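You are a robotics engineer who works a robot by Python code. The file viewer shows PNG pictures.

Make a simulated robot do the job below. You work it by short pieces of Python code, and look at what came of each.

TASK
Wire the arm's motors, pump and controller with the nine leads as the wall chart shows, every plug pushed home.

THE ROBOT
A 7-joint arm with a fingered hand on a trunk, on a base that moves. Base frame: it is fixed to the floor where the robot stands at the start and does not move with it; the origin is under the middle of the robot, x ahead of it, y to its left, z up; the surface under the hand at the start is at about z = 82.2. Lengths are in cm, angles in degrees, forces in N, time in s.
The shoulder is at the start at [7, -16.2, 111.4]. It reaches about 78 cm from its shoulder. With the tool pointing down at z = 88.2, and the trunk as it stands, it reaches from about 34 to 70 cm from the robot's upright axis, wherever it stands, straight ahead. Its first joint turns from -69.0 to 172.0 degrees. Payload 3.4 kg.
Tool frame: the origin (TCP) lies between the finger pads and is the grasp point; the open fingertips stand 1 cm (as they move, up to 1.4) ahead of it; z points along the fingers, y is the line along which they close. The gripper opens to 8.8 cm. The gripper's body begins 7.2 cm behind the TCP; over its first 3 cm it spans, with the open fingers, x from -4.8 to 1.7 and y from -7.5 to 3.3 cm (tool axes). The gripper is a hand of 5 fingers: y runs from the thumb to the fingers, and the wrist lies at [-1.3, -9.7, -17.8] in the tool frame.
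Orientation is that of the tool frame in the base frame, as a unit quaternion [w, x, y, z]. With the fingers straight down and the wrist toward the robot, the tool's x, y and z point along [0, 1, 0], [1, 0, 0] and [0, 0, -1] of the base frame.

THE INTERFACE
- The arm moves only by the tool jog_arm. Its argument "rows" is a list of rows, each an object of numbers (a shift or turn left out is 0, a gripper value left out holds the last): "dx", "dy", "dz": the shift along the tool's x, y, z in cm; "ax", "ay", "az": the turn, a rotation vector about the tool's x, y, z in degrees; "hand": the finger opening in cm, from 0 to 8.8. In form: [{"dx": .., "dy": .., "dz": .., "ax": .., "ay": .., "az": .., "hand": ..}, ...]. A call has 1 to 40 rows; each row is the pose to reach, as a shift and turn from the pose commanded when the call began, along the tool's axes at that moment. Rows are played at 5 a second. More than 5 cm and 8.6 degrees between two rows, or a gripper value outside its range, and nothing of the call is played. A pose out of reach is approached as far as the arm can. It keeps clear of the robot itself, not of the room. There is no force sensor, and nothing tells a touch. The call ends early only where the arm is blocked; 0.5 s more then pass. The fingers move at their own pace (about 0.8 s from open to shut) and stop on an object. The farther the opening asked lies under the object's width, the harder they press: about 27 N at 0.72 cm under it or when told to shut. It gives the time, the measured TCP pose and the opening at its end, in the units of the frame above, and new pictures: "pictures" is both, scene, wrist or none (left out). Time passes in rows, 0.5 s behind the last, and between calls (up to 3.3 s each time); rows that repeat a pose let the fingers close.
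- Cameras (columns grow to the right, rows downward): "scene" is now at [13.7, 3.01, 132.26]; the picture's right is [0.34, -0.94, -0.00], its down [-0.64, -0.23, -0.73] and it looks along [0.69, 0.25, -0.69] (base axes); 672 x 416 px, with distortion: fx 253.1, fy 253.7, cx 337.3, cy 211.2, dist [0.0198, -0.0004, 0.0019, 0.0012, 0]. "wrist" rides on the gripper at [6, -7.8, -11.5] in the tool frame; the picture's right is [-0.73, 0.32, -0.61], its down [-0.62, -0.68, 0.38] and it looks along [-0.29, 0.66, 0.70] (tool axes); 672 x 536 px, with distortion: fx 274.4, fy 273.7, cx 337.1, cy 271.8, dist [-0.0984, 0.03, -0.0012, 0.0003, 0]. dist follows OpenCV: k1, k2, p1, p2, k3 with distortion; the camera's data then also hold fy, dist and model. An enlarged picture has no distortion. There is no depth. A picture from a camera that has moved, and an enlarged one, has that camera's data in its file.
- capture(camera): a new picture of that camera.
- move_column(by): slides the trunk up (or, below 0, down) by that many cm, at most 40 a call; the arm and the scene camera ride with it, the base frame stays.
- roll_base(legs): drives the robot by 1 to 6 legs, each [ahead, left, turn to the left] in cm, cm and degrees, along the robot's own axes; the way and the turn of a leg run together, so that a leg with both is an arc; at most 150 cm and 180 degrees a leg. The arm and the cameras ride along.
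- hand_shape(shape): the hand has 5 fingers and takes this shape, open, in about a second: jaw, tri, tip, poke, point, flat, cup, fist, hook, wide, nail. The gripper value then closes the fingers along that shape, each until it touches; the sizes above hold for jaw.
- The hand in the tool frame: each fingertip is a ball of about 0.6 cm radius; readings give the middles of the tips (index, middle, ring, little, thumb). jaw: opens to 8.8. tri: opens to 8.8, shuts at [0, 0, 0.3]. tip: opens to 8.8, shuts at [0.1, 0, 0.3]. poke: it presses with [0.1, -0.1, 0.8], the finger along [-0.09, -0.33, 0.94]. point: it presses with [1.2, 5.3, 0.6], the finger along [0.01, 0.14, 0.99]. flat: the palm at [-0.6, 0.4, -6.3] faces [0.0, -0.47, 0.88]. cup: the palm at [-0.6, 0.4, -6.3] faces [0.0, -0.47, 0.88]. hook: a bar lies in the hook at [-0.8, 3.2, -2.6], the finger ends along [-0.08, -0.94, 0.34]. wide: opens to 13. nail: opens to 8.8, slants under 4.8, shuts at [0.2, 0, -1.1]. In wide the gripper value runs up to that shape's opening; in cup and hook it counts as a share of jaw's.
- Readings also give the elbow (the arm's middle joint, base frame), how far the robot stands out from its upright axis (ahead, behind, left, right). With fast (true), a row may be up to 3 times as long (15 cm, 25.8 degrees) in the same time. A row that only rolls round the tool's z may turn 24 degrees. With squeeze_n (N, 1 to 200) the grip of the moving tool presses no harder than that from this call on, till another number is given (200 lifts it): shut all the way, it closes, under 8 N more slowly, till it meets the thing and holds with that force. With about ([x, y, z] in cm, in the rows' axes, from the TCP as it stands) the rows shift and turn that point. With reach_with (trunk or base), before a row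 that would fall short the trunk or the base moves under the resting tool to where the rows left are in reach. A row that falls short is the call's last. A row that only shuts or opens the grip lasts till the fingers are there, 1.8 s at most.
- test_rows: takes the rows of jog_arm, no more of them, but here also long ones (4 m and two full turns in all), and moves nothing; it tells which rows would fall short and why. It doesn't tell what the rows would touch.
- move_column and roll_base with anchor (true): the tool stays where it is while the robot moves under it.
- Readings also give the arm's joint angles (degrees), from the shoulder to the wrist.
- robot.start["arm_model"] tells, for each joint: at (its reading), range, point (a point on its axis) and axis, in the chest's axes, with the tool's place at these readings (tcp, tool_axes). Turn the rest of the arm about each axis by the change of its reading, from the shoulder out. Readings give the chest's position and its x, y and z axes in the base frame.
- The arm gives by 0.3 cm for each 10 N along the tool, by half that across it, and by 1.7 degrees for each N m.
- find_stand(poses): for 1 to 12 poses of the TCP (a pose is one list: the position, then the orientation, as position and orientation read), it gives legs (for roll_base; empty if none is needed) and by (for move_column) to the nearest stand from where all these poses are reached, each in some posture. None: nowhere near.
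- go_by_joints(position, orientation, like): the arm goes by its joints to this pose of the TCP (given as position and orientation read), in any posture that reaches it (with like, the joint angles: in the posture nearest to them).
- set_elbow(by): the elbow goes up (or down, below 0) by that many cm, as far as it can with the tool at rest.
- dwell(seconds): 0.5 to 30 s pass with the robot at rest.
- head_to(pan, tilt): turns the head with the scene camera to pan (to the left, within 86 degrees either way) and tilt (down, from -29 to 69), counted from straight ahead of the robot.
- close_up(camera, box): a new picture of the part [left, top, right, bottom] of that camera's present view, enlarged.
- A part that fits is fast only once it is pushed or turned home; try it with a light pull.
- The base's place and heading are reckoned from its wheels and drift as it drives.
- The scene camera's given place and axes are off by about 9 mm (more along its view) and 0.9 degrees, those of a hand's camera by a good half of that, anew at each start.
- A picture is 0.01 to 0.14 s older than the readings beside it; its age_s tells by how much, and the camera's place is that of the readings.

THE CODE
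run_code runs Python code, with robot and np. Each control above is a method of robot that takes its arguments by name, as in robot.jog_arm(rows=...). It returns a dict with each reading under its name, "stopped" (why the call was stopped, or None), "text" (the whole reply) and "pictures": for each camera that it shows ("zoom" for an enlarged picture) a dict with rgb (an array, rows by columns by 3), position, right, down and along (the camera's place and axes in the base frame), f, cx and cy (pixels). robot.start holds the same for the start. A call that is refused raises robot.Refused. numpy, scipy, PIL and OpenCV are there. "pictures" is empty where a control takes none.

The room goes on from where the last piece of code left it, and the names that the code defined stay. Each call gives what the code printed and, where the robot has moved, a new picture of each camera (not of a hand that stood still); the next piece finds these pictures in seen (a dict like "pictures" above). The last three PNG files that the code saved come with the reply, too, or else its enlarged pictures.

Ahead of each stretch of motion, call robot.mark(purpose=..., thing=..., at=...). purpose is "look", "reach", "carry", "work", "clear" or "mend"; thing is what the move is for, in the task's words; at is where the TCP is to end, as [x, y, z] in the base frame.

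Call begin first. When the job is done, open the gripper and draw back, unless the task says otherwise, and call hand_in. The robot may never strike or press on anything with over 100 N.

Request:
begin()

```text
The code runs in /workdir/runs/start0.
clock: 0.0
position: [37.14, 7.14, 119.37]
orientation: [0.0, 0.708, 0.707, 0.001]
gripper_width: 8.75
shape: jaw
fingertips: [[0.55, 4.95, 0.15], [-0.91, 4.97, 0.28], [-2.28, 5.04, 0.0], [-3.54, 4.77, -1.55], [-0.1, -4.96, 0.06]]
joint angles: [149.6, 12.0, -99.1, 104.5, -69.5, 80.8, -90.9]
elbow: [23.15, -19.65, 137.86]
trunk travel left (down, up): [-60.0, 34.0]
robot x, y, heading: [0.03, 0.01, 0.0]
stands out: [43.5, 26.1, 26.1, 26.1]
chest position: [0.02, -0.15, 111.39]
chest axes: [[1.0, 0.0, -0.0004], [0.0, 1.0, 0.0008], [0.0004, -0.0008, 1.0]]
head pan, tilt: [19.8, 43.2]
at 0 s; pictures: scene, wrist
```

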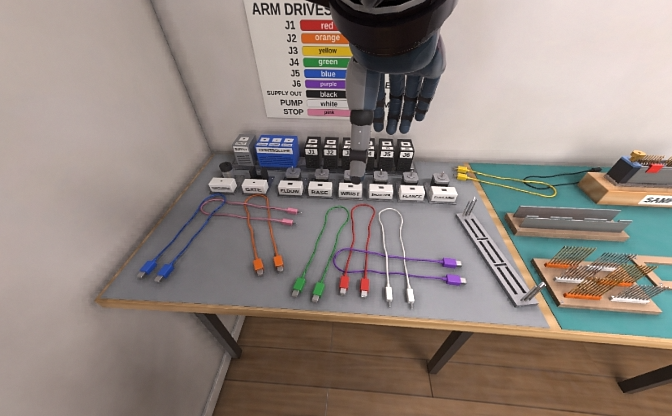

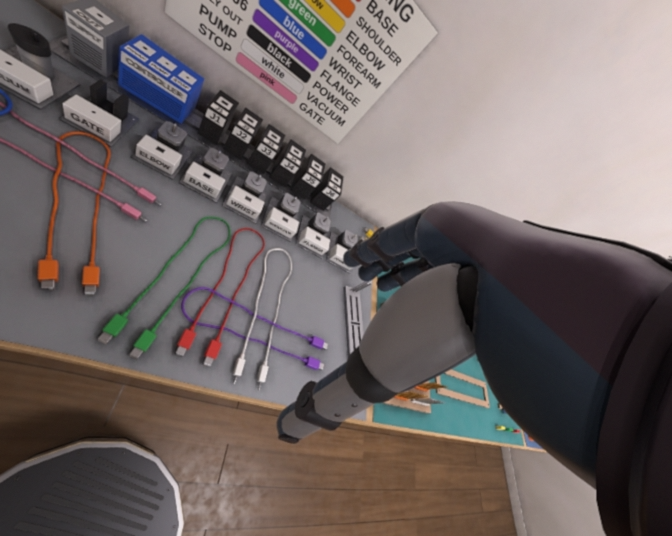

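```python
import os, json
from PIL import Image
print(robot.start.keys())
print(robot.start['text'])
print(json.dumps(robot.start['arm_model'], default=str))
for k,v in robot.start['pictures'].items():
    print(k,{a:b for a,b in v.items() if a!='rgb'})
r=robot.close_up(camera='scene',box=[200,110,340,210])
print(r['text']); print({a:b for a,b in r['pictures']['zoom'].items() if a!='rgb'}, r['pictures']['zoom']['rgb'].shape)
r=robot.close_up(camera='scene',box=[300,120,470,220])
r=robot.close_up(camera='wrist',box=[160,0,440,150])
```

```text
dict_keys(['stopped', 'text', 'clock', 'position', 'orientation', 'gripper_width', 'shape', 'fingertips', 'joint angles', 'elbow', 'trunk travel left (down, up)', 'robot x, y, heading', 'stands out', 'chest position', 'chest axes', 'head pan, tilt', 'pictures', 'arm_model'])
clock: 0.0
position: [37.14, 7.14, 119.37]
orientation: [0.0, 0.708, 0.707, 0.001]
gripper_width: 8.75
shape: jaw
fingertips: [[0.55, 4.95, 0.15], [-0.91, 4.97, 0.28], [-2.28, 5.04, 0.0], [-3.54, 4.77, -1.55], [-0.1, -4.96, 0.06]]
joint angles: [149.6, 12.0, -99.1, 104.5, -69.5, 80.8, -90.9]
elbow: [23.15, -19.65, 137.86]
trunk travel left (down, up): [-60.0, 34.0]
robot x, y, heading: [0.03, 0.01, 0.0]
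stands out: [43.5, 26.1, 26.1, 26.1]
chest position: [0.02, -0.15, 111.39]
chest axes: [[1.0, 0.0, -0.0004], [0.0, 1.0, 0.0008], [0.0004, -0.0008, 1.0]]
head pan, tilt: [19.8, 43.2]
{"at": [149.58, 11.99, -99.14, 104.47, -69.47, 80.78, -90.87], "range": [[-66.0, 170.0], [-23.0, 147.0], [-147.0, 147.0], [2.0, 144.0], [-164.0, 164.0], [-81.0, 81.0], [-172.0, 172.0]], "point": [[6.96, -9.43, 0.01], [6.96, -16.08, 0.02], [11.55, -18.0, 7.84], [22.94, -19.73, 26.36], [25.39, -11.37, 27.77], [27.34, 6.15, 25.68], [30.65, 6.15, 21.29]], "axis": [[0.0, -1.0, 0.0008], [0.8626, -0.0004, -0.506], [0.4949, -0.2072, 0.8439], [-0.8349, 0.1558, 0.5279], [0.1096, 0.9869, -0.1181], [-0.798, 0.0165, -0.6024], [0.6025, -0.0001, -0.7981]], "slides": [false, false, false, false, false, false, false], "tcp": [37.04, 7.42, 7.9], "tool_axes": [[0.0011, 1.0, 0.0007], [1.0, -0.0011, 0.0009], [0.0009, 0.0007, -1.0]]}
scene {'position': array([ 13.7 ,   3.01, 132.26]), 'right': array([ 3.384e-01, -9.410e-01, -8.000e-04]), 'down': array([-0.6448, -0.2312, -0.7286]), 'along': array([ 0.6854,  0.2471, -0.685 ]), 'f': 253.1, 'cx': 337.3, 'cy': 211.2, 'fy': 253.7, 'dist': array([ 0.0198, -0.0004,  0.0019,  0.0012,  0.    ]), 'model': 'radial', 'age_s': 0.033}
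wrist {'position': array([ 29.45,  13.07, 130.71]), 'right': array([ 0.3222, -0.7283,  0.6048]), 'down': array([-0.6819, -0.6217, -0.3853]), 'along': array([ 0.6567, -0.2882, -0.697 ]), 'f': 274.4, 'cx': 337.1, 'cy': 271.8, 'fy': 273.7, 'dist': array([-0.0984,  0.03  , -0.0012,  0.0003,  0.    ]), 'model': 'radial', 'age_s': 0.018}
4.17 times; it has an f, cx and cy of its own
{'position': array([ 13.7 ,   3.01, 132.26]), 'right': array([ 3.384e-01, -9.410e-01, -8.000e-04]), 'down': array([-0.6448, -0.2312, -0.7286]), 'along': array([ 0.6854,  0.2471, -0.685 ]), 'f': 1056.2, 'cx': 615.8, 'cy': 420.9, 'age_s': 0.033} (416, 672, 3)
at 0 s; pictures: 002_zoom.png, 003_zoom.png, 004_zoom.png
```

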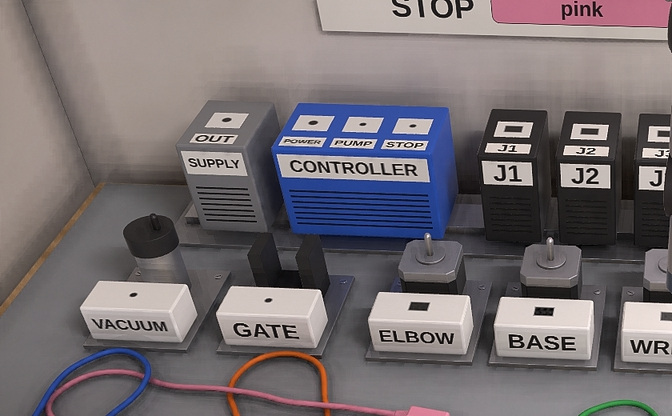

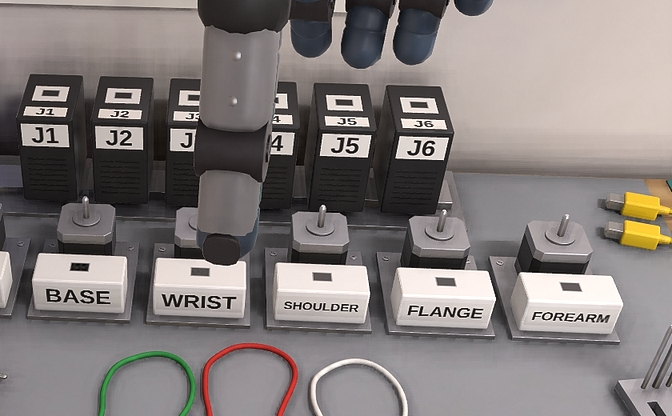

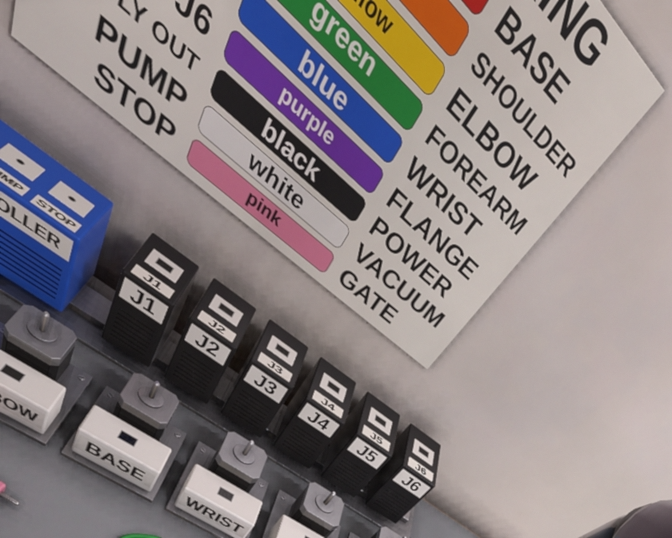

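```python
r=robot.close_up(camera='scene',box=[230,0,400,125])
r=robot.close_up(camera='scene',box=[280,240,430,320])
r=robot.close_up(camera='scene',box=[440,130,640,230])
```

```text
at 0 s; pictures: 005_zoom.png, 006_zoom.png, 007_zoom.png
```

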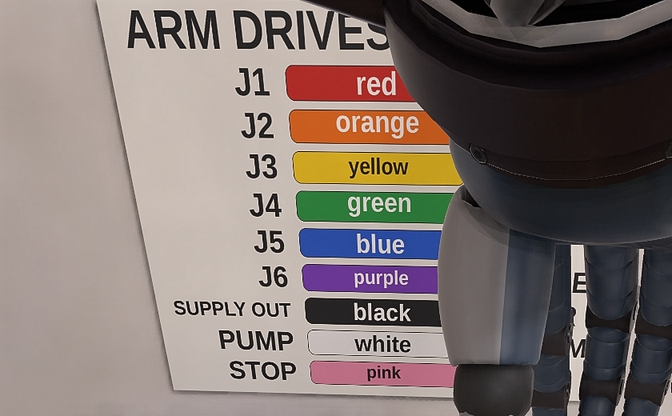

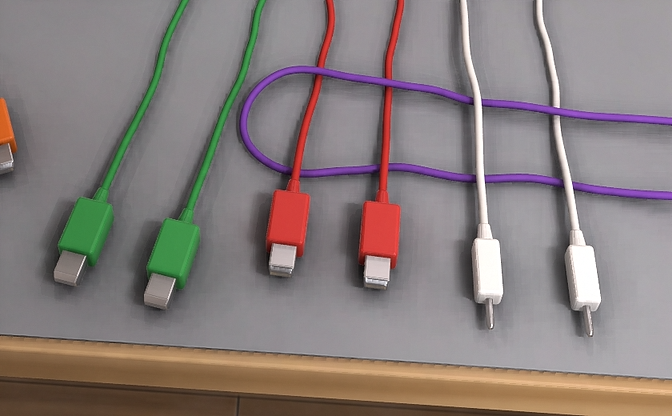

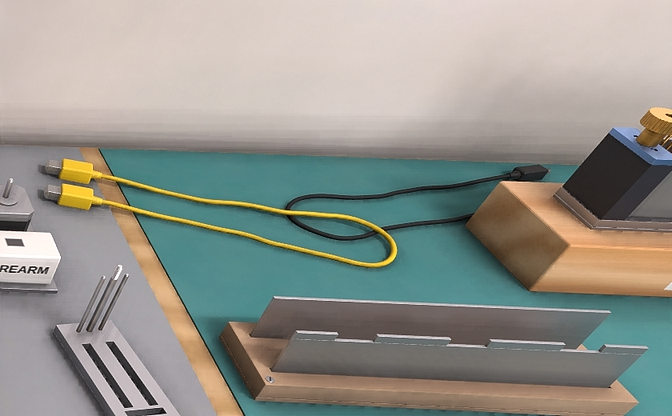

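```python
r=robot.close_up(camera='wrist',box=[20,220,132,310])
r=robot.close_up(camera='wrist',box=[160,310,340,400])
r=robot.close_up(camera='wrist',box=[80,160,192,250])
```

```text
at 0 s; pictures: 008_zoom.png, 009_zoom.png, 010_zoom.png
```

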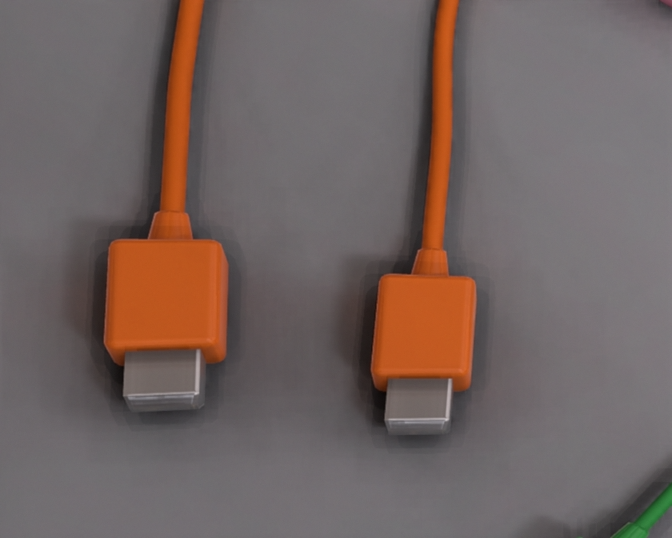

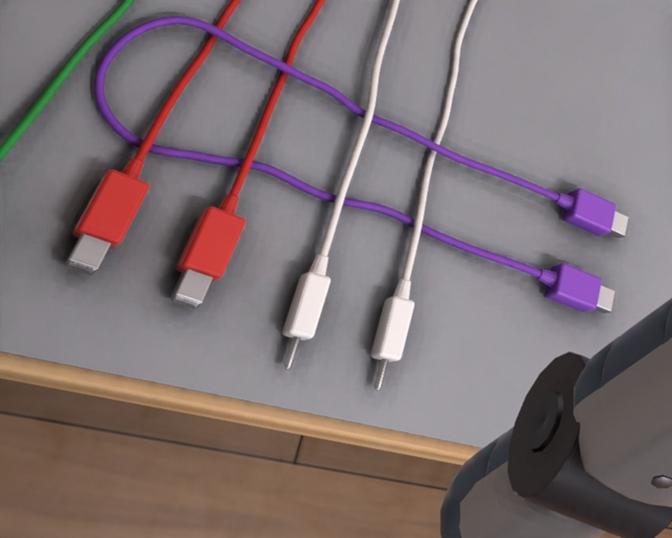

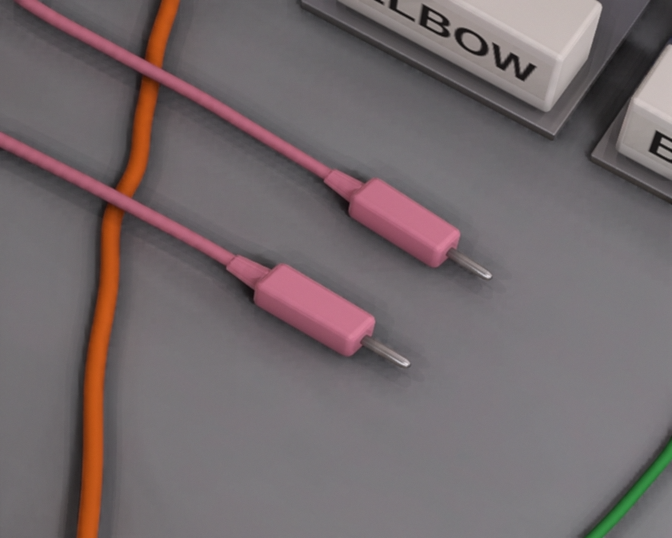

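```python
import cv2, pickle
from scipy.spatial.transform import Rotation as Rot, Slerp
from scipy.optimize import least_squares
np.set_printoptions(precision=3,suppress=True,linewidth=160)
def q2R(q): return Rot.from_quat([q[1],q[2],q[3],q[0]]).as_matrix()
def R2q(R):
    x,y,z,w=Rot.from_matrix(R).as_quat(); return [float(w),float(x),float(y),float(z)]
def camR(p):
    M=np.array([p['right'],p['down'],p['along']]).T
    u,s,vt=np.linalg.svd(M); return u@vt
def camK(p): return np.array([[p['f'],0,p['cx']],[0,p.get('fy',p['f']),p['cy']],[0,0,1.]])
def norm_pts(p,uv):
    uv=np.array(uv,float).reshape(-1,1,2)
    d=p.get('dist',None)
    if d is None: d=np.zeros(5)
    return cv2.undistortPointsIter(uv,camK(p),np.array(d,float),None,None,(3,50,1e-10)).reshape(-1,2)
def rays(p,uv):
    n=norm_pts(p,uv); v=np.c_[n,np.ones(len(n))]@camR(p).T
    return v/np.linalg.norm(v,axis=1)[:,None]
def onz(p,uv,z):
    v=rays(p,uv); o=np.array(p['position']); return o+v*((z-o[2])/v[:,2])[:,None]
def proj(p,X):
    X=np.array(X,float).reshape(-1,3); Xc=(X-p['position'])@camR(p)
    d=p.get('dist',None)
    if d is None: d=np.zeros(5)
    return cv2.projectPoints(Xc,np.zeros(3),np.zeros(3),camK(p),np.array(d,float))[0].reshape(-1,2)
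def tri(obs):
    A=np.zeros((3,3));b=np.zeros(3);L=[]
    for p,uv in obs:
        v=rays(p,[uv])[0];o=np.array(p['position']);M=np.eye(3)-np.outer(v,v);A+=M;b+=M@o;L.append((M,o))
    X=np.linalg.solve(A,b); return X,[float(np.linalg.norm(M@(X-o))) for M,o in L]
S0=robot.start['pictures']['scene'];W0=robot.start['pictures']['wrist']
for n,uv in dict(corner_fl=(95,301),corner_bl=(214,152),front_r=(555,331),back_r=(458,162),blue1=(147,269),blue2=(165,272),or1=(258,265),or2=(279,262),pink1=(291,211),pink2=(286,222),gr1=(299,285),gr2=(319,290),red1=(344,283),red2=(364,285),wh1=(389,294),wh2=(410,295),pu1=(450,262),pu2=(454,279),ye1=(463,169),ye2=(463,176),bk1=(597,170),rack1=(462,212),rack2=(530,305)).items():
    print(n,onz(S0,[uv],82.7)[0])
for n,a,b in [('vac',(222,180),(12,65)),('gate',(255,181),(92,110)),('elbow',(291,183),(166,153)),('base',(320,186),(205,174)),('J1',(312,141),(224,102)),('pump',(277,139),(166,63)),('out',(244,139),(91,15))]:
    print(n,tri([(S0,a),(W0,b)]))
print(os.listdir('.'))
```

```text
corner_fl [21.329 58.749 82.7  ]
corner_bl [78.327 75.989 82.7  ]
front_r [ 46.362 -28.567  82.7  ]
back_r [102.028 -11.024  82.7  ]
blue1 [30.588 55.381 82.7  ]
blue2 [31.313 50.89  82.7  ]
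or1 [39.908 32.111 82.7  ]
or2 [42.283 27.922 82.7  ]
pink1 [58.902 33.39  82.7  ]
pink2 [54.514 32.641 82.7  ]
gr1 [38.445 20.829 82.7  ]
gr2 [38.818 16.264 82.7  ]
red1 [42.217 11.753 82.7  ]
red2 [43.236  7.502 82.7  ]
wh1 [42.999  1.981 82.7  ]
wh2 [44.287 -2.21  82.7  ]
pu1 [55.918 -9.821 82.7  ]
pu2 [ 51.479 -10.783  82.7  ]
ye1 [ 97.917 -12.693  82.7  ]
ye2 [ 93.538 -12.697  82.7  ]
bk1 [112.058 -54.474  82.7  ]
rack1 [ 74.939 -12.433  82.7  ]
rack2 [ 50.488 -25.206  82.7  ]
vac (array([58.539, 54.634, 88.593]), [0.005692035352150033, 0.005692035352152373])
gate (array([61.107, 45.637, 88.764]), [0.3562327958984491, 0.3562327958984518])
elbow (array([63.754, 34.799, 88.897]), [0.21079838053878389, 0.21079838053876948])
base (array([69.695, 29.107, 84.867]), [0.29301305381825077, 0.29301305381825565])
J1 (array([80.033, 35.595, 93.542]), [0.18637521434231147, 0.18637521434230722])
pump (array([73.952, 44.384, 95.72 ]), [0.27559952354519557, 0.27559952354518846])
out (array([67.326, 50.975, 97.928]), [0.4043341414715085, 0.4043341414714832])
['now.json', '.link', '.new', '.mark', '.shown', 'printed.txt', 'pics']
at 0 s; pictures: none, as the robot has not moved
```

```python
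import time
def zoom(cam,box):
    return robot.close_up(camera=cam,box=[float(b) for b in box])['pictures']['zoom']
def mosaic(cam,box,k):
    W,H=(672,416) if cam=='scene' else (672,536)
    w,h=W/k,H/k
    nx=int(np.ceil((box[2]-box[0])/(w*0.9)));ny=int(np.ceil((box[3]-box[1])/(h*0.9)))
    out=[]
    for y in np.linspace(box[1],max(box[1],box[3]-h),ny):
        for x in np.linspace(box[0],max(box[0],box[2]-w),nx):
            out.append(zoom(cam,[x,y,x+w,y+h]))
    return out
TH=np.radians(16.0)
def Rz(a): return np.array([[np.cos(a),-np.sin(a),0],[np.sin(a),np.cos(a),0],[0,0,1.]])
RT=Rz(TH)
def T2B(p): return np.array(p,float)@RT.T
def B2T(p): return np.array(p,float)@RT
def ortho(pics,u0,u1,v0,v1,z,s):
    us=np.arange(u1,u0,-1/s);vs=np.arange(v1,v0,-1/s)
    V,U=np.meshgrid(vs,us);X=T2B(np.c_[U.ravel(),V.ravel(),np.full(U.size,z)])
    img=np.zeros((len(us),len(vs),3),np.uint8);best=np.zeros(U.shape)
    for p in pics:
        Xc=(X-p['position'])@camR(p);n=Xc[:,:2]/Xc[:,2:]
        if 'dist' in p:
            k1,k2,p1,p2,k3=p['dist'];r2=(n**2).sum(1);x,y=n.T;c=1+k1*r2+k2*r2**2
            n=np.c_[x*c+2*p1*x*y+p2*(r2+2*x*x),y*c+p1*(r2+2*y*y)+2*p2*x*y]
        mx=(n[:,0]*p['f']+p['cx']).reshape(U.shape).astype(np.float32);my=(n[:,1]*p.get('fy',p['f'])+p['cy']).reshape(U.shape).astype(np.float32)
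        H,W=p['rgb'].shape[:2]
        m=np.minimum(np.minimum(mx,W-1-mx),np.minimum(my,H-1-my))*(Xc[:,2].reshape(U.shape)>0)
        w=cv2.remap(p['rgb'],mx,my,cv2.INTER_LINEAR);sel=m>best;img[sel]=w[sel];best[sel]=m[sel]
    return img
def grid(img,u1,v1,s,step=5):
    img=img.copy();H,W=img.shape[:2]
    for u in np.arange(np.floor(u1/step)*step,u1-H/s,-step):
        y=int(round((u1-u)*s));cv2.line(img,(0,y),(8,y),(0,255,255),1);cv2.putText(img,'%g'%u,(10,y+4),0,0.4,(0,255,255),1)
        for v in np.arange(np.floor(v1/step)*step,v1-W/s,-step):
            cv2.drawMarker(img,(int(round((v1-v)*s)),y),(0,255,255),0,5,1)
    for v in np.arange(np.floor(v1/step)*step,v1-W/s,-step):
        x=int(round((v1-v)*s));cv2.putText(img,'%g'%v,(x-8,12),0,0.4,(0,255,255),1)
    return img
def save(img,name): Image.fromarray(img).save(name)
t=time.time()
MS0=mosaic('scene',[80,100,672,345],4)
print(len(MS0),time.time()-t)
save(grid(ortho(MS0,30,105,-95,60,82.6,10),105,60,10),'top.png')
```

```text
12 11.707928895950317
at 0 s; pictures: top.png
```

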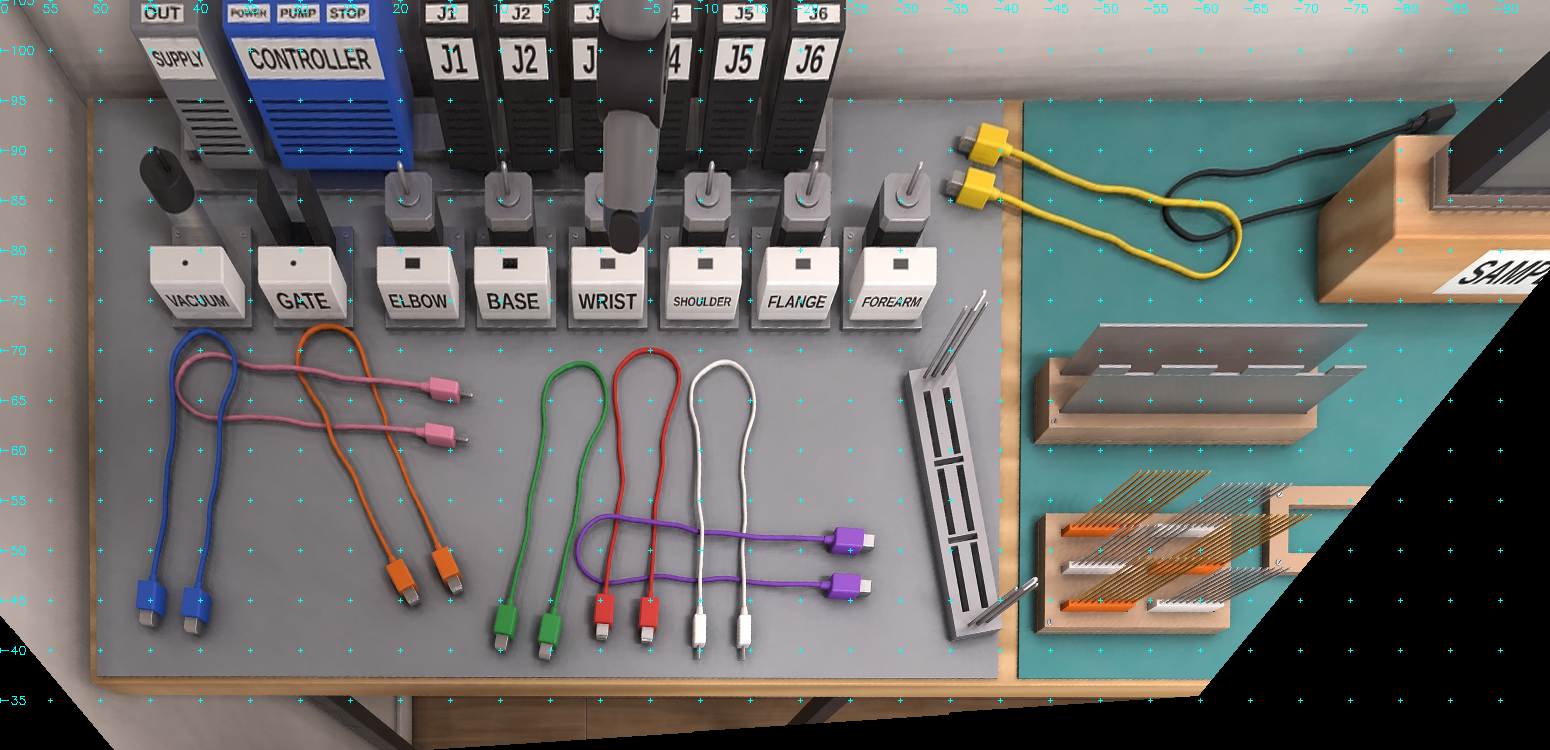

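```python
print(B2T(onz(S0,[(237,357),(432,373),(622,392)],0)))
print(B2T(onz(S0,[(200,314),(228,316),(448,333),(472,335)],78)))
AM=robot.start['arm_model']
Q0=np.array(AM['at']);PT=np.array(AM['point']);AX=np.array(AM['axis']);AX/=np.linalg.norm(AX,axis=1)[:,None];RNG=np.array(AM['range'])
TCP0=np.array(AM['tcp']);TR0=np.array(AM['tool_axes']).T;u_,s_,vt_=np.linalg.svd(TR0);TR0=u_@vt_
def fk(q,full=False):
    R=np.eye(3);t=np.zeros(3);P=[];A=[]
    for i in range(7):
        P.append(R@PT[i]+t);A.append(R@AX[i])
        Ri=Rot.from_rotvec(AX[i]*np.radians(q[i]-Q0[i])).as_matrix()
        t=R@(PT[i]-Ri@PT[i])+t;R=R@Ri
    if full: return R@TCP0+t,R@TR0,np.array(P),np.array(A)
    return R@TCP0+t,R@TR0
for q in ([0,0,0,2,0,0,0],[0,0,0,90,0,0,0],[45,20,0,60,0,0,0]):
    p,R,P,A=fk(q,True);print(q,p,R.T,P[3],P[5])
a=zoom('scene',[280,170,392,240]);b=zoom('wrist',[130,120,242,210]);c=zoom('wrist',[195,85,307,175])
```

```text
[[  51.686   49.11     0.   ]
 [  51.244  -41.046    0.   ]
 [  50.9   -119.543    0.   ]]
[[ 37.203  30.663  78.   ]
 [ 37.122  24.429  78.   ]
 [ 36.705 -22.136  78.   ]
 [ 36.68  -26.892  78.   ]]
[0, 0, 0, 2, 0, 0, 0] [  5.638 -14.874 -77.197] [[ 0.     1.    -0.001]
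 [ 0.819 -0.001 -0.573]
 [-0.573 -0.001 -0.819]] [  9.821 -16.106 -30.88 ] [  7.896 -16.122 -57.069]
[0, 0, 0, 90, 0, 0, 0] [ 55.963 -14.837 -36.678] [[-0.     1.    -0.001]
 [ 0.601  0.001  0.799]
 [ 0.799 -0.    -0.601]] [  9.821 -16.106 -30.88 ] [ 35.927 -16.101 -33.718]
[45, 20, 0, 60, 0, 0, 0] [ 74.69  -35.075 -11.242] [[ 0.242  0.94  -0.242]
 [ 0.391  0.134  0.911]
 [ 0.888 -0.315 -0.335]] [ 29.511 -26.662 -18.482] [ 54.801 -31.96  -13.803]
at 0 s; pictures: 023_zoom.png, 024_zoom.png, 025_zoom.png
```

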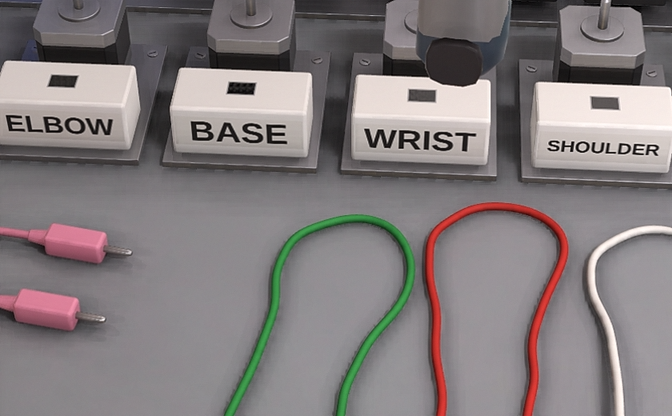

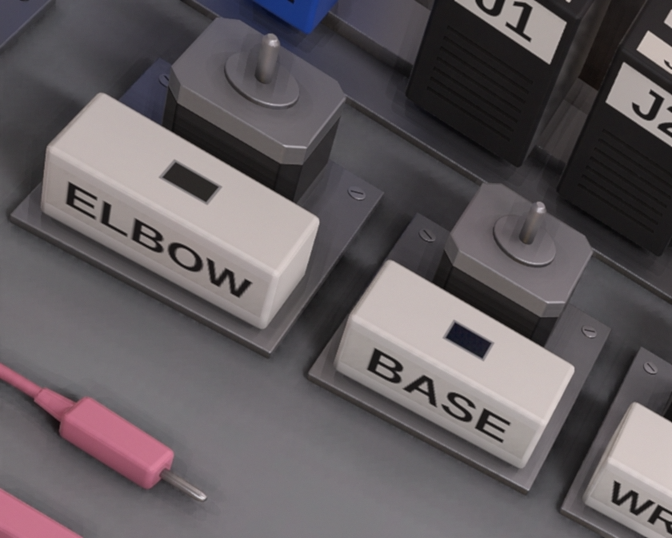

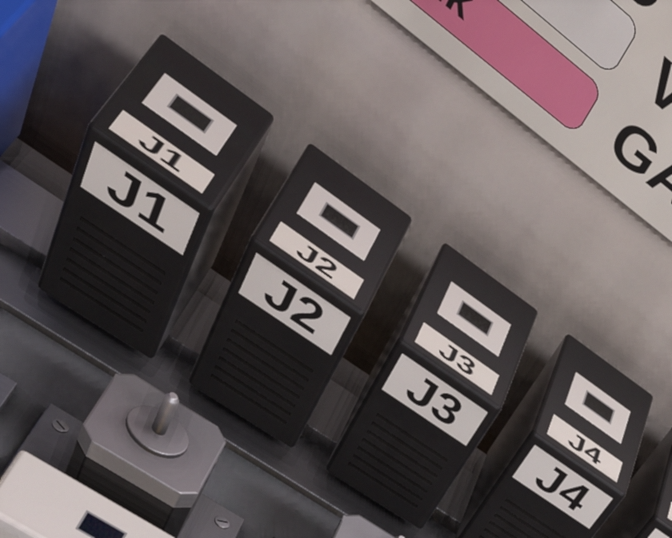

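```python
d=zoom('scene',[280,125,392,194])
print('elbow',B2T(tri([(a,(63,81)),(b,(191,180))])[0]),tri([(a,(63,81)),(b,(191,180))])[1])
print('base',B2T(tri([(a,(241,88)),(b,(469,339))])[0]))
print('plate corner',B2T(tri([(a,(141,165)),(b,(270,354))])[0]))
print('pin tip',B2T(tri([(a,(131,252)),(b,(206,496))])[0]))
```

```text
elbow [72.843 17.107 87.06 ] [0.13818690799937303, 0.13818690799934535]
base [72.962  8.285 86.935]
plate corner [71.249 13.386 83.149]
pin tip [64.262 12.541 83.798]
at 0 s; pictures: 026_zoom.png
```

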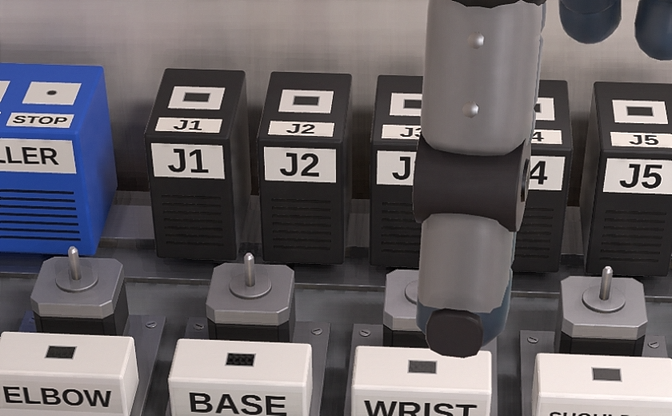

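```python
print('J1',B2T(tri([(d,(197,97)),(c,(191,113))])[0]),'J2',B2T(tri([(d,(306,101)),(c,(339,221))])[0]))
def ik(p,R,q,qref=None,it=60,lim=0):
    q=np.array(q,float).copy()
    for k in range(it):
        pp,RR,P,A=fk(q,True)
        e=np.r_[(p-pp)/20,Rot.from_matrix(R@RR.T).as_rotvec()]
        J=np.vstack([np.cross(A,pp-P).T/20,A.T])
        Ji=J.T@np.linalg.inv(J@J.T+1e-4*np.eye(6))
        dq=Ji@e
        mid=RNG.mean(1);half=(RNG[:,1]-RNG[:,0])/2
        g=-((q-mid)/half)**7*0.5 if qref is None else np.radians(qref-q)*0.1
        dq=dq+(np.eye(7)-Ji@J)@g*(1 if k<it-10 else 0)
        m=np.abs(dq).max()
        if m>0.3: dq*=0.3/m
        q=np.clip(q+np.degrees(dq),RNG[:,0]+lim,RNG[:,1]-lim)
    pp,RR=fk(q);return q,np.linalg.norm(p-pp)+20*Rot.from_matrix(R@RR.T).magnitude()
def margin(q): return np.minimum(q-RNG[:,0],RNG[:,1]-q).min()
DOWN=np.array([0,0,-1.])
def Rpick(hd,al,case):
    h=np.array([np.cos(np.radians(hd)),np.sin(np.radians(hd)),0]);al=np.radians(al)
    z=np.cos(al)*DOWN+np.sin(al)*h;x=(np.cos(al)*h-np.sin(al)*DOWN)*(1 if case=='A' else -1)
    return np.array([x,np.cross(z,x),z]).T
def Rins(hd,al,case):
    # hd: heading that the fingers point to
    h=np.array([np.cos(np.radians(hd)),np.sin(np.radians(hd)),0]);be=np.radians(90-al)
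    z=np.cos(be)*DOWN+np.sin(be)*h;x=(np.sin(be)*DOWN-np.cos(be)*h)*(1 if case=='A' else -1)
    return np.array([x,np.cross(z,x),z]).T
rng=np.random.default_rng(0)
def best_ik(pT,RTo,stand,n=6):
    Rs=Rz(np.radians(stand[2]));p=Rs.T@(np.array(pT)-[stand[0],stand[1],stand[3]]);R=Rs.T@RTo
    out=[]
    for i in range(n):
        q,e=ik(p,R,Q0 if i==0 else rng.uniform(RNG[:,0],RNG[:,1])*0.7,it=50)
        if e<0.1: out.append((margin(q),q))
    out.sort(key=lambda t:-t[0]);return out
for case in 'AB':
  for stand in [(18,10,0,111.4),(18,10,0,125),(18,25,0,120)]:
    print(case,stand)
    for nm,p,R in [('pick red',(44,0,83),Rpick(180,40,case)),('pick purple',(51,-24,83),Rpick(-90,40,case)),('pick pink',(66,15,83),Rpick(-90,40,case)),('pick yellow',(88,-38,83),Rpick(90,40,case)),('front',(74,8,88),Rins(0,40,case)),('back',(91,13,95),Rins(0,40,case)),('back6',(91,-18,95),Rins(0,40,case))]:
        o=best_ik(p,R,stand);print('  ',nm,[(round(m),np.round(q).astype(int).tolist()) for m,q in o[:1]])
```

```text
J1 [86.658 11.912 93.571] J2 [87.099  6.228 93.252]
A (18, 10, 0, 111.4)
   pick red []
   pick purple []
   pick pink []
   pick yellow []
   front [(35, [80, 41, -99, 109, 31, -29, -7])]
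   back [(33, [76, 10, -64, 49, -102, 40, 100])]
   back6 []
A (18, 10, 0, 125)
   pick red [(17, [44, 47, -85, 94, 113, -64, -49])]
   pick purple []
   pick pink []
   pick yellow []
   front [(30, [17, 9, -20, 91, 41, -51, -94])]
   back [(24, [71, 2, -87, 26, -52, 23, 61])]
   back6 []
A (18, 25, 0, 120)
   pick red [(9, [66, 66, -109, 92, -48, 72, 108])]
   pick purple [(13, [61, -10, 97, 79, 61, 60, -37])]
   pick pink []
   pick yellow []
   front [(48, [40, 54, -59, 96, 80, -23, -84])]
   back [(42, [77, 26, -90, 44, -45, 30, 58])]
   back6 []
B (18, 10, 0, 111.4)
   pick red [(3, [108, 2, -144, 113, 129, -76, 154])]
   pick purple []
   pick pink [(0, [104, -23, -138, 83, -101, 81, -87])]
   pick yellow []
   front [(0, [109, -13, -144, 92, -106, 81, 34])]
   back []
   back6 [(17, [56, -5, 15, 61, -48, -64, 96])]
B (18, 10, 0, 125)
   pick red [(1, [82, 4, -142, 93, -68, 80, -24])]
   pick purple [(22, [-23, 6, 11, 122, -21, -57, -13])]
   pick pink []
   pick yellow []
   front [(2, [18, -21, -21, 71, 112, 76, -42])]
   back []
   back6 [(26, [50, 6, -10, 42, -38, -55, 126])]
B (18, 25, 0, 120)
   pick red []
   pick purple [(25, [-14, 89, -39, 115, -9, -56, 72])]
   pick pink [(5, [8, -18, -15, 97, -57, -76, -3])]
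   pick yellow []
   front [(11, [13, -12, -5, 98, -54, -70, 110])]
   back [(11, [85, 1, -123, 41, -132, 70, -9])]
   back6 [(29, [65, 6, 53, 33, 113, 31, -90])]
at 0 s; pictures: none, as the robot has not moved
```

```python
robot.mark(purpose='reach',thing='first plug',at=[37.1,7.1,119.4])
r=robot.hand_shape(shape='tip');print(r['text'])
z1=zoom('scene',[290,0,500,190])
```

```text
clock: 0.9
position: [37.14, 7.15, 119.37]
orientation: [-0.001, 0.708, 0.707, 0.001]
gripper_width: 8.78
shape: tip
fingertips: [[0.0, 4.85, 0.19], [-0.76, -0.26, -3.43], [-2.07, -0.61, -4.17], [-3.19, -0.71, -4.66], [-0.1, -4.96, 0.06]]
joint angles: [149.6, 12.0, -99.1, 104.5, -69.5, 80.8, -90.9]
elbow: [23.15, -19.65, 137.86]
trunk travel left (down, up): [-60.0, 34.0]
robot x, y, heading: [0.03, 0.01, 0.0]
stands out: [42.8, 26.1, 26.1, 26.1]
chest position: [0.02, -0.15, 111.39]
chest axes: [[1.0, 0.0, -0.0003], [0.0, 1.0, 0.0008], [0.0003, -0.0008, 1.0]]
head pan, tilt: [19.8, 43.2]
at 1 s; pictures: scene, wrist, 028_zoom.png
```

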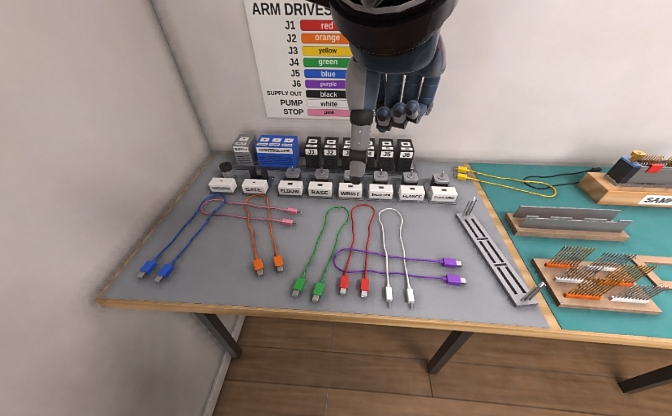

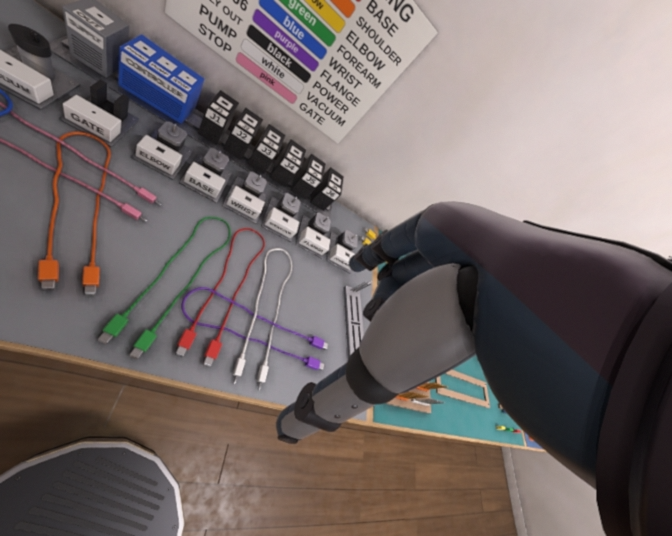

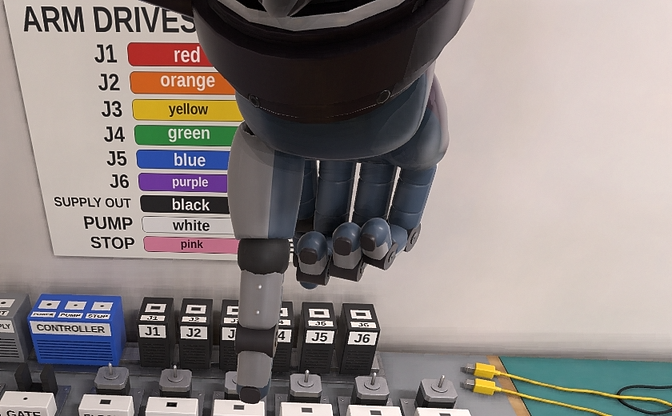

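```python
p0,R00,P0z,A0z=fk(np.zeros(7),True)
print(A0z,P0z,p0,R00.T,sep='\n')
SH=np.array([6.96,-16.08,0.02]);WR0=P0z[5];EL0=P0z[3]
WT=R00.T@(WR0-p0);print('wrist in tool',WT)
def rotv(ax,ang): return Rot.from_rotvec(np.outer(np.atleast_1d(ang),ax)).as_matrix()
_q4=np.linspace(2,144,600);_w=np.einsum('nij,j->ni',rotv(A0z[3],np.radians(_q4)),WR0-EL0)+EL0-SH;_d=np.linalg.norm(_w,axis=1)
print(_d.max(),_q4[_d.argmax()],_d.min())
```

```text
[[ 0.    -1.     0.001]
 [-1.     0.    -0.   ]
 [ 0.    -0.001 -1.   ]
 [-0.    -1.     0.001]
 [ 0.    -0.001 -1.   ]
 [-0.    -1.     0.001]
 [ 0.001 -0.001 -1.   ]]
[[  6.96   -9.43    0.01 ]
 [  6.962 -16.08    0.011]
 [  6.963 -16.088  -9.257]
 [  9.821 -16.106 -30.88 ]
 [  6.977 -16.115 -39.234]
 [  6.983 -16.122 -56.986]
 [  6.986 -16.13  -62.484]]
[  4.024 -14.874 -77.023]
[[ 0.     1.    -0.001]
 [ 0.799 -0.001 -0.601]
 [-0.601 -0.001 -0.799]]
wrist in tool [ -1.264  -9.685 -17.788]
57.2919333199634 11.482470784641068 23.481336054445997
at 1 s; pictures: none, as the robot has not moved
```

```python
import warnings;warnings.filterwarnings('ignore')
_i=_d.argmax()
def wrap(a): return (a+180)%360-180
def ik_all(p,R,n=48):
    w=p+R@WT-SH;L=np.linalg.norm(w)
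    if L>_d.max() or L<_d.min(): return np.zeros((0,7)),np.zeros((0,3))
    q4=np.interp(-L,-_d[_i:],_q4[_i:]);R4=rotv(np.array([0,-1.,0]),np.radians(q4))[0]
    w0=R4@(WR0-EL0)+EL0-SH;a=w0/np.linalg.norm(w0);b=w/L;c=np.cross(a,b)
    Ra=Rot.from_rotvec(c/np.linalg.norm(c)*np.arctan2(np.linalg.norm(c),a@b)).as_matrix()
    R3=rotv(b,np.linspace(0,2*np.pi,n,endpoint=False))@Ra
    e=-Rot.from_matrix(R3).as_euler('YXZ',degrees=True);e2=wrap(np.c_[e[:,0]+180,180-e[:,1],e[:,2]+180])
    Rw=np.transpose(R3@R4,(0,2,1))@(R@R00.T)
    f=-Rot.from_matrix(Rw).as_euler('ZYZ',degrees=True);f2=wrap(np.c_[f[:,0]+180,-f[:,1],f[:,2]+180])
    Q=np.vstack([np.c_[s,np.full(n,q4),t] for s in (e,e2) for t in (f,f2)]);E=np.tile(R3@(EL0-SH)+SH,(4,1))
    return Q,E
RNG2=RNG.copy();RNG2[3,0]=15
def margins(Q): return np.minimum(Q-RNG2[:,0],RNG2[:,1]-Q).min(1)
def stand_tf(st): return Rz(np.radians(st[2])),np.array([st[0],st[1],st[3]])
def score(pT,RTo,st,n=48):
    Rs,o=stand_tf(st);p=Rs.T@(np.array(pT)-o);R=Rs.T@RTo
    Q,E=ik_all(p,R,n)
    if len(Q)==0: return -50-(np.linalg.norm(p+R@WT-SH)-57),None,None
    m=margins(Q);Ew=E@Rs.T+o
    m=np.minimum(m,3*(Ew[:,2]-100))       # elbow over the things on the table
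    m=np.minimum(m,3*(np.hypot(E[:,0]-2,E[:,1])-18))   # elbow off the trunk and head
    m=np.minimum(m,3*(44-Ew[:,1]))
    i=m.argmax();return m[i],Q[i],Ew[i]
def search(poses,N=600,lo=(10,-40,-60,100),hi=(19,22,90,145),show=5):
    res=[]
    lo=np.array(lo,float);hi=np.array(hi,float)
    f=lambda st:min(score(p,R,st,24)[0] for p,R in poses)
    for i in range(N):
        st=rng.uniform(lo,hi);res.append((f(st),st))
    res.sort(key=lambda t:-t[0]);out=[]
    for s,st in res[:show]:
        for k in range(80):
            s2=np.clip(st+rng.normal(size=4)*[2,4,6,3],lo,hi);v=f(s2)
            if v>s: s,st=v,s2
        out.append((s,st))
    out.sort(key=lambda t:-t[0]);return out
al=40
sets={'red':[((44,-2,83),Rpick(180,al,'A')),((73,8,88),Rins(0,al,'A')),((87,12,95),Rins(0,al,'A'))],
'pinkA':[((64,15,83),Rpick(-90,al,'A'))],
'purpleA':[((49,-24,83),Rpick(-90,al,'A'))],
'blue':[((44,45,83),Rpick(180,al,'A'))],
'yellowA':[((88,-38,83),Rpick(85,al,'A'))]}
for k,v in sets.items():
    t=time.time();o=search(v,300,show=3)
    print(k,round(time.time()-t,1))
    for s,st in o: print('  ',round(s),np.round(st),[np.round(score(p,R,st)[1]).astype(int).tolist() for p,R in v if score(p,R,st)[1] is not None])
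```

```text
red 1.9
   49 [ 19.   0.  43. 136.] [[21, 63, -96, 86, -11, 30, 80], [11, 57, -60, 93, -43, -32, 47], [47, 58, -84, 74, -26, -16, 47]]
   48 [ 12.  -7.  61. 131.] [[-2, 74, -67, 91, -4, 33, 82], [-7, 65, -32, 92, -29, -29, 44], [55, 69, -94, 63, -35, -10, 73]]
   39 [ 12. -25.  79. 123.] [[39, 85, -101, 104, 24, 22, 78], [9, 77, -41, 94, -4, -41, 39], [69, 72, -97, 54, 38, -13, 6]]
pinkA 0.5
   28 [ 19.  22.  90. 117.] [[132, 74, 119, 92, -14, 53, 28]]
   26 [ 19.  22.  84. 111.] [[131, 59, 121, 100, -11, 55, 25]]
   26 [ 19.  22.  85. 110.] [[136, 59, 115, 102, -12, 55, 24]]
purpleA 0.6
   49 [ 19.  -6.  85. 133.] [[-16, 72, -86, 88, -53, 32, 60]]
   46 [ 19.  19.  64. 127.] [[-20, 77, -101, 76, -41, 27, 26]]
   43 [ 10.   3.  81. 115.] [[-23, 99, -101, 98, -17, 34, 10]]
blue 0.4
   58 [ 17.  21.  78. 136.] [[17, 62, -83, 81, 26, 23, 69]]
   58 [ 19.  13.  90. 135.] [[17, 63, -83, 81, 46, 23, 59]]
   57 [ 18.  15.  89. 133.] [[13, 67, -79, 86, 45, 22, 58]]
yellowA 0.4
   54 [ 19. -38.  62. 123.] [[-11, 85, -54, 69, -81, -24, -113]]
   50 [ 18. -40.  67. 117.] [[-3, 97, -73, 78, -71, -31, -109]]
   49 [ 15. -37.  66. 115.] [[-7, 98, -70, 69, -87, -31, -90]]
at 1 s; pictures: none, as the robot has not moved
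```

```python
robot.mark(purpose='look',thing='room between trunk and table',at=[37.1,7.1,119.4])
r=robot.head_to(pan=-25,tilt=69);print(r['text']);S1=r['pictures']['scene'];print({a:b for a,b in S1.items() if a!='rgb'})
```

```text
clock: 2.4
position: [37.14, 7.14, 119.37]
orientation: [-0.001, 0.708, 0.707, 0.001]
gripper_width: 8.78
shape: tip
fingertips: [[0.0, 4.85, 0.19], [-0.8, -0.31, -3.89], [-2.13, -0.56, -4.56], [-3.07, -0.77, -5.24], [-0.1, -4.96, 0.06]]
joint angles: [149.6, 12.0, -99.1, 104.5, -69.5, 80.8, -90.9]
elbow: [23.15, -19.65, 137.86]
trunk travel left (down, up): [-60.0, 34.0]
robot x, y, heading: [0.03, 0.01, 0.0]
stands out: [42.8, 26.1, 26.1, 26.1]
chest position: [0.02, -0.15, 111.39]
chest axes: [[1.0, 0.0, -0.0003], [0.0, 1.0, 0.0008], [0.0003, -0.0008, 1.0]]
head pan, tilt: [-24.9, 68.7]
{'position': array([ 10.53,  -2.66, 128.8 ]), 'right': array([-0.422, -0.907, -0.001]), 'down': array([-0.845,  0.393, -0.362]), 'along': array([ 0.328, -0.152, -0.932]), 'f': 253.1, 'cx': 337.3, 'cy': 211.2, 'fy': 253.7, 'dist': array([ 0.02 , -0.   ,  0.002,  0.001,  0.   ]), 'model': 'radial', 'age_s': 0.051}
at 2 s; pictures: scene, wrist
```

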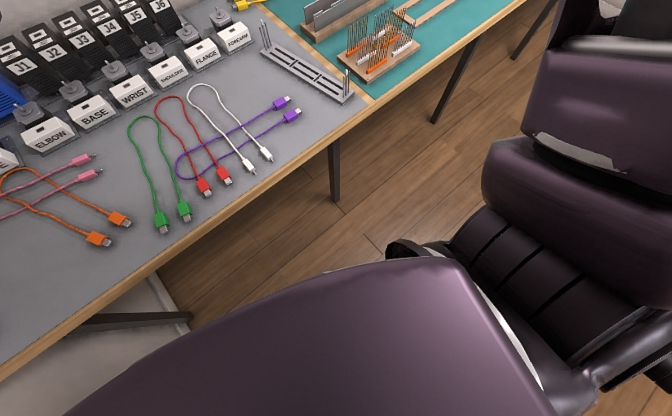

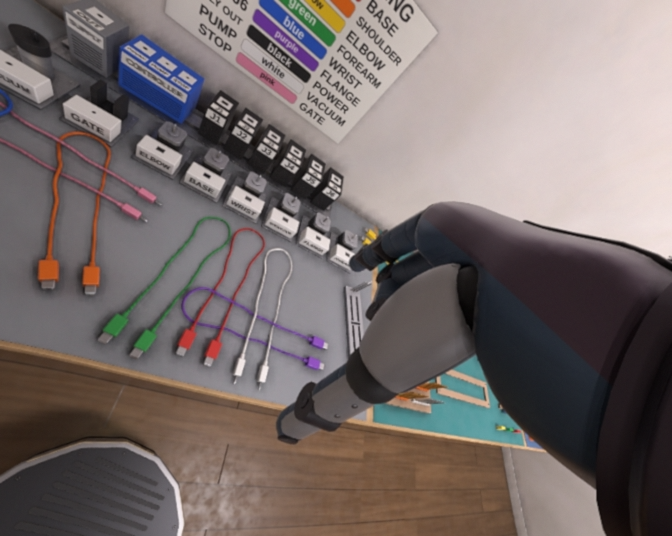

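```python
print(B2T(onz(S1,[(336,200),(435,121),(514,58),(190,318)],0)))
MW0=mosaic('wrist',[0,0,400,400],4);print(len(MW0))
def P_(u,v,hd): return ((u,v,83),Rpick(hd,40,'A'))
def F_(v,hd=0): return ((73,v,88),Rins(hd,40,'A'))
def B_(v,hd=0): return ((87,v,96),Rins(hd,40,'A'))
L={'red':[P_(43,-.5,180),P_(42.5,-5,180),F_(8),B_(12)],'orange':[P_(47,20,-160),P_(48,15,-160),F_(-10),B_(6)],
'green':[P_(42.5,9.5,172),P_(41.5,5,172),F_(-27.5),B_(-5.5)],'blue':[P_(45,45,178),P_(44,40,178),F_(-1),B_(-11)],
'white':[P_(42,-10,180),P_(42,-14.5,180),F_(37,20),B_(27,20)],'purple':[P_(51,-25,-90),P_(46.5,-24.5,-90),F_(-18.5),B_(-17)]}
for ks in (['red','orange'],['red','orange','white'],['red','orange','green','white'],['red','orange','green','white','blue','purple']):
    v=sum([L[k] for k in ks],[])
    o=search(v,300,hi=(16,22,90,145),show=2)
    for s,st in o: print(ks,round(s),np.round(st),[int(score(p,R,st)[0]) for p,R in v])
```

```text
[[  52.718  -41.983    0.   ]
 [  52.915 -124.474    0.   ]
 [  53.183 -206.627    0.   ]
 [  52.097   48.452    0.   ]]
12
['red', 'orange'] 35 [ 16.   2.  43. 131.] [48, 47, 45, 61, 34, 34, 41, 63]
['red', 'orange'] 35 [ 16.  -1.  48. 133.] [51, 48, 48, 59, 34, 35, 42, 61]
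['red', 'orange', 'white'] 32 [ 16.   4.  45. 132.] [49, 44, 46, 62, 36, 34, 37, 63, 38, 32, 46, 35]
['red', 'orange', 'white'] 29 [ 16.  -6.  58. 127.] [36, 36, 36, 60, 38, 39, 28, 56, 39, 29, 43, 38]
['red', 'orange', 'green', 'white'] 24 [ 16.   5.  23. 122.] [33, 34, 36, 47, 28, 28, 41, 47, 30, 27, 31, 50, 32, 27, 33, 24]
['red', 'orange', 'green', 'white'] 23 [ 12.   7.  33. 116.] [30, 33, 33, 42, 25, 24, 43, 42, 24, 23, 33, 41, 30, 25, 32, 28]
['red', 'orange', 'green', 'white', 'blue', 'purple'] 22 [ 12.   6.  37. 118.] [30, 32, 32, 46, 29, 28, 42, 44, 25, 23, 30, 45, 34, 28, 36, 34, 27, 28, 34, 48, 23, 22, 44, 40]
['red', 'orange', 'green', 'white', 'blue', 'purple'] 19 [ 12.   7.  39. 126.] [40, 36, 44, 54, 29, 28, 28, 56, 39, 38, 26, 48, 31, 25, 41, 24, 23, 35, 47, 39, 21, 21, 27, 23]
at 2 s; pictures: 041_zoom.png, 042_zoom.png, 043_zoom.png
```

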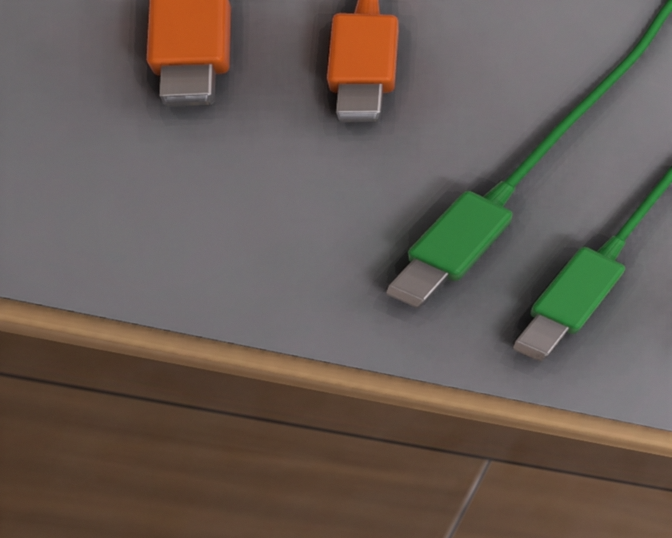

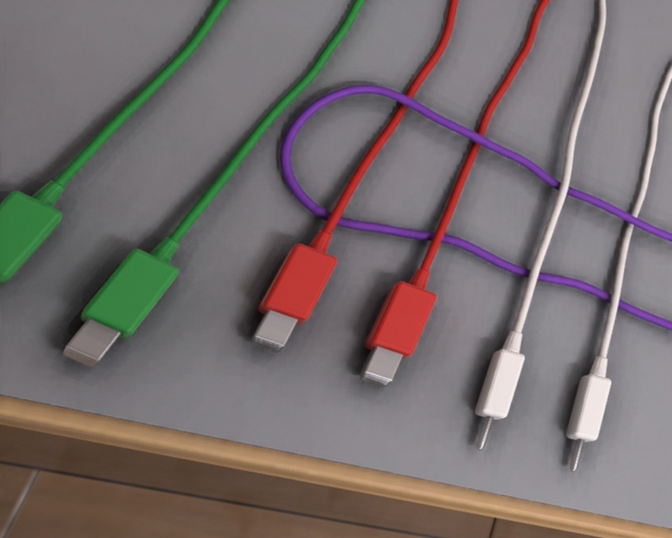

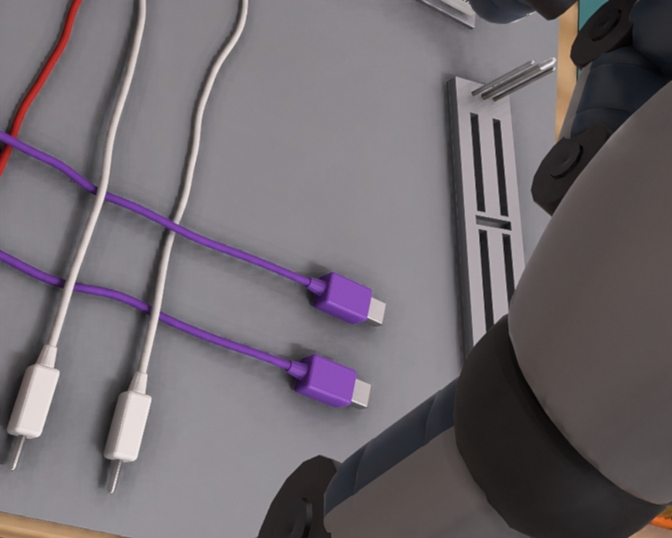

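```python
ST=dict(robot.start);LOG=[]
def upd(r):
    global ST
    ST=r;LOG.append({k:v for k,v in r.items() if k not in('pictures','text')})
    if r.get('stopped'): print('STOPPED:',r['stopped'])
    return r
def pose(): return np.array(ST['position'],float),q2R(ST['orientation'])
def show(r=None):
    r=r or ST;p=B2T(r['position']);print('t',r['clock'],'T',p,'w',r['gripper_width'],'q',r['joint angles'],'base',r['robot x, y, heading'],'chest z',r['chest position'][2])
def leg_to(u,v,hd):
    x,y,h=ST['robot x, y, heading'];tb=T2B([u,v,0]);d=Rz(np.radians(h)).T@(tb-[x,y,0]);th=np.radians(wrap(hd+np.degrees(TH)-h))
    k=1 if abs(th)<1e-6 else (th/2)/np.sin(th/2);a=k*(Rz(-th/2)@d);return [float(a[0]),float(a[1]),float(np.degrees(th))]
def mark(purpose,thing,pT): robot.mark(purpose=purpose,thing=thing,at=[round(float(x),1) for x in T2B(pT)])
mark('reach','red lead, first plug',[43,-0.5,93])
lg=leg_to(14,6,40);print(lg)
upd(robot.roll_base(legs=[lg]));show()
upd(robot.move_column(by=12));show()
upd(robot.head_to(pan=-42,tilt=54));show()
```

```text
[15.520797953249557, 3.084700158238111, 56.0]
t 5.4 T [ 37.527  35.71  119.34 ] w 8.78 q [149.6, 12.0, -99.1, 104.5, -69.5, 80.8, -90.9] base [12.21, 9.92, 56.6] chest z 111.35
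t 7.5 T [ 37.726  35.715 131.2  ] w 8.78 q [149.5, 12.1, -99.1, 104.6, -69.6, 80.8, -90.8] base [12.21, 9.92, 56.6] chest z 123.3
t 8.7 T [ 37.713  35.708 131.24 ] w 8.78 q [149.5, 12.1, -99.1, 104.5, -69.5, 80.8, -90.8] base [12.21, 9.92, 56.6] chest z 123.3
at 9 s; pictures: scene, wrist
```

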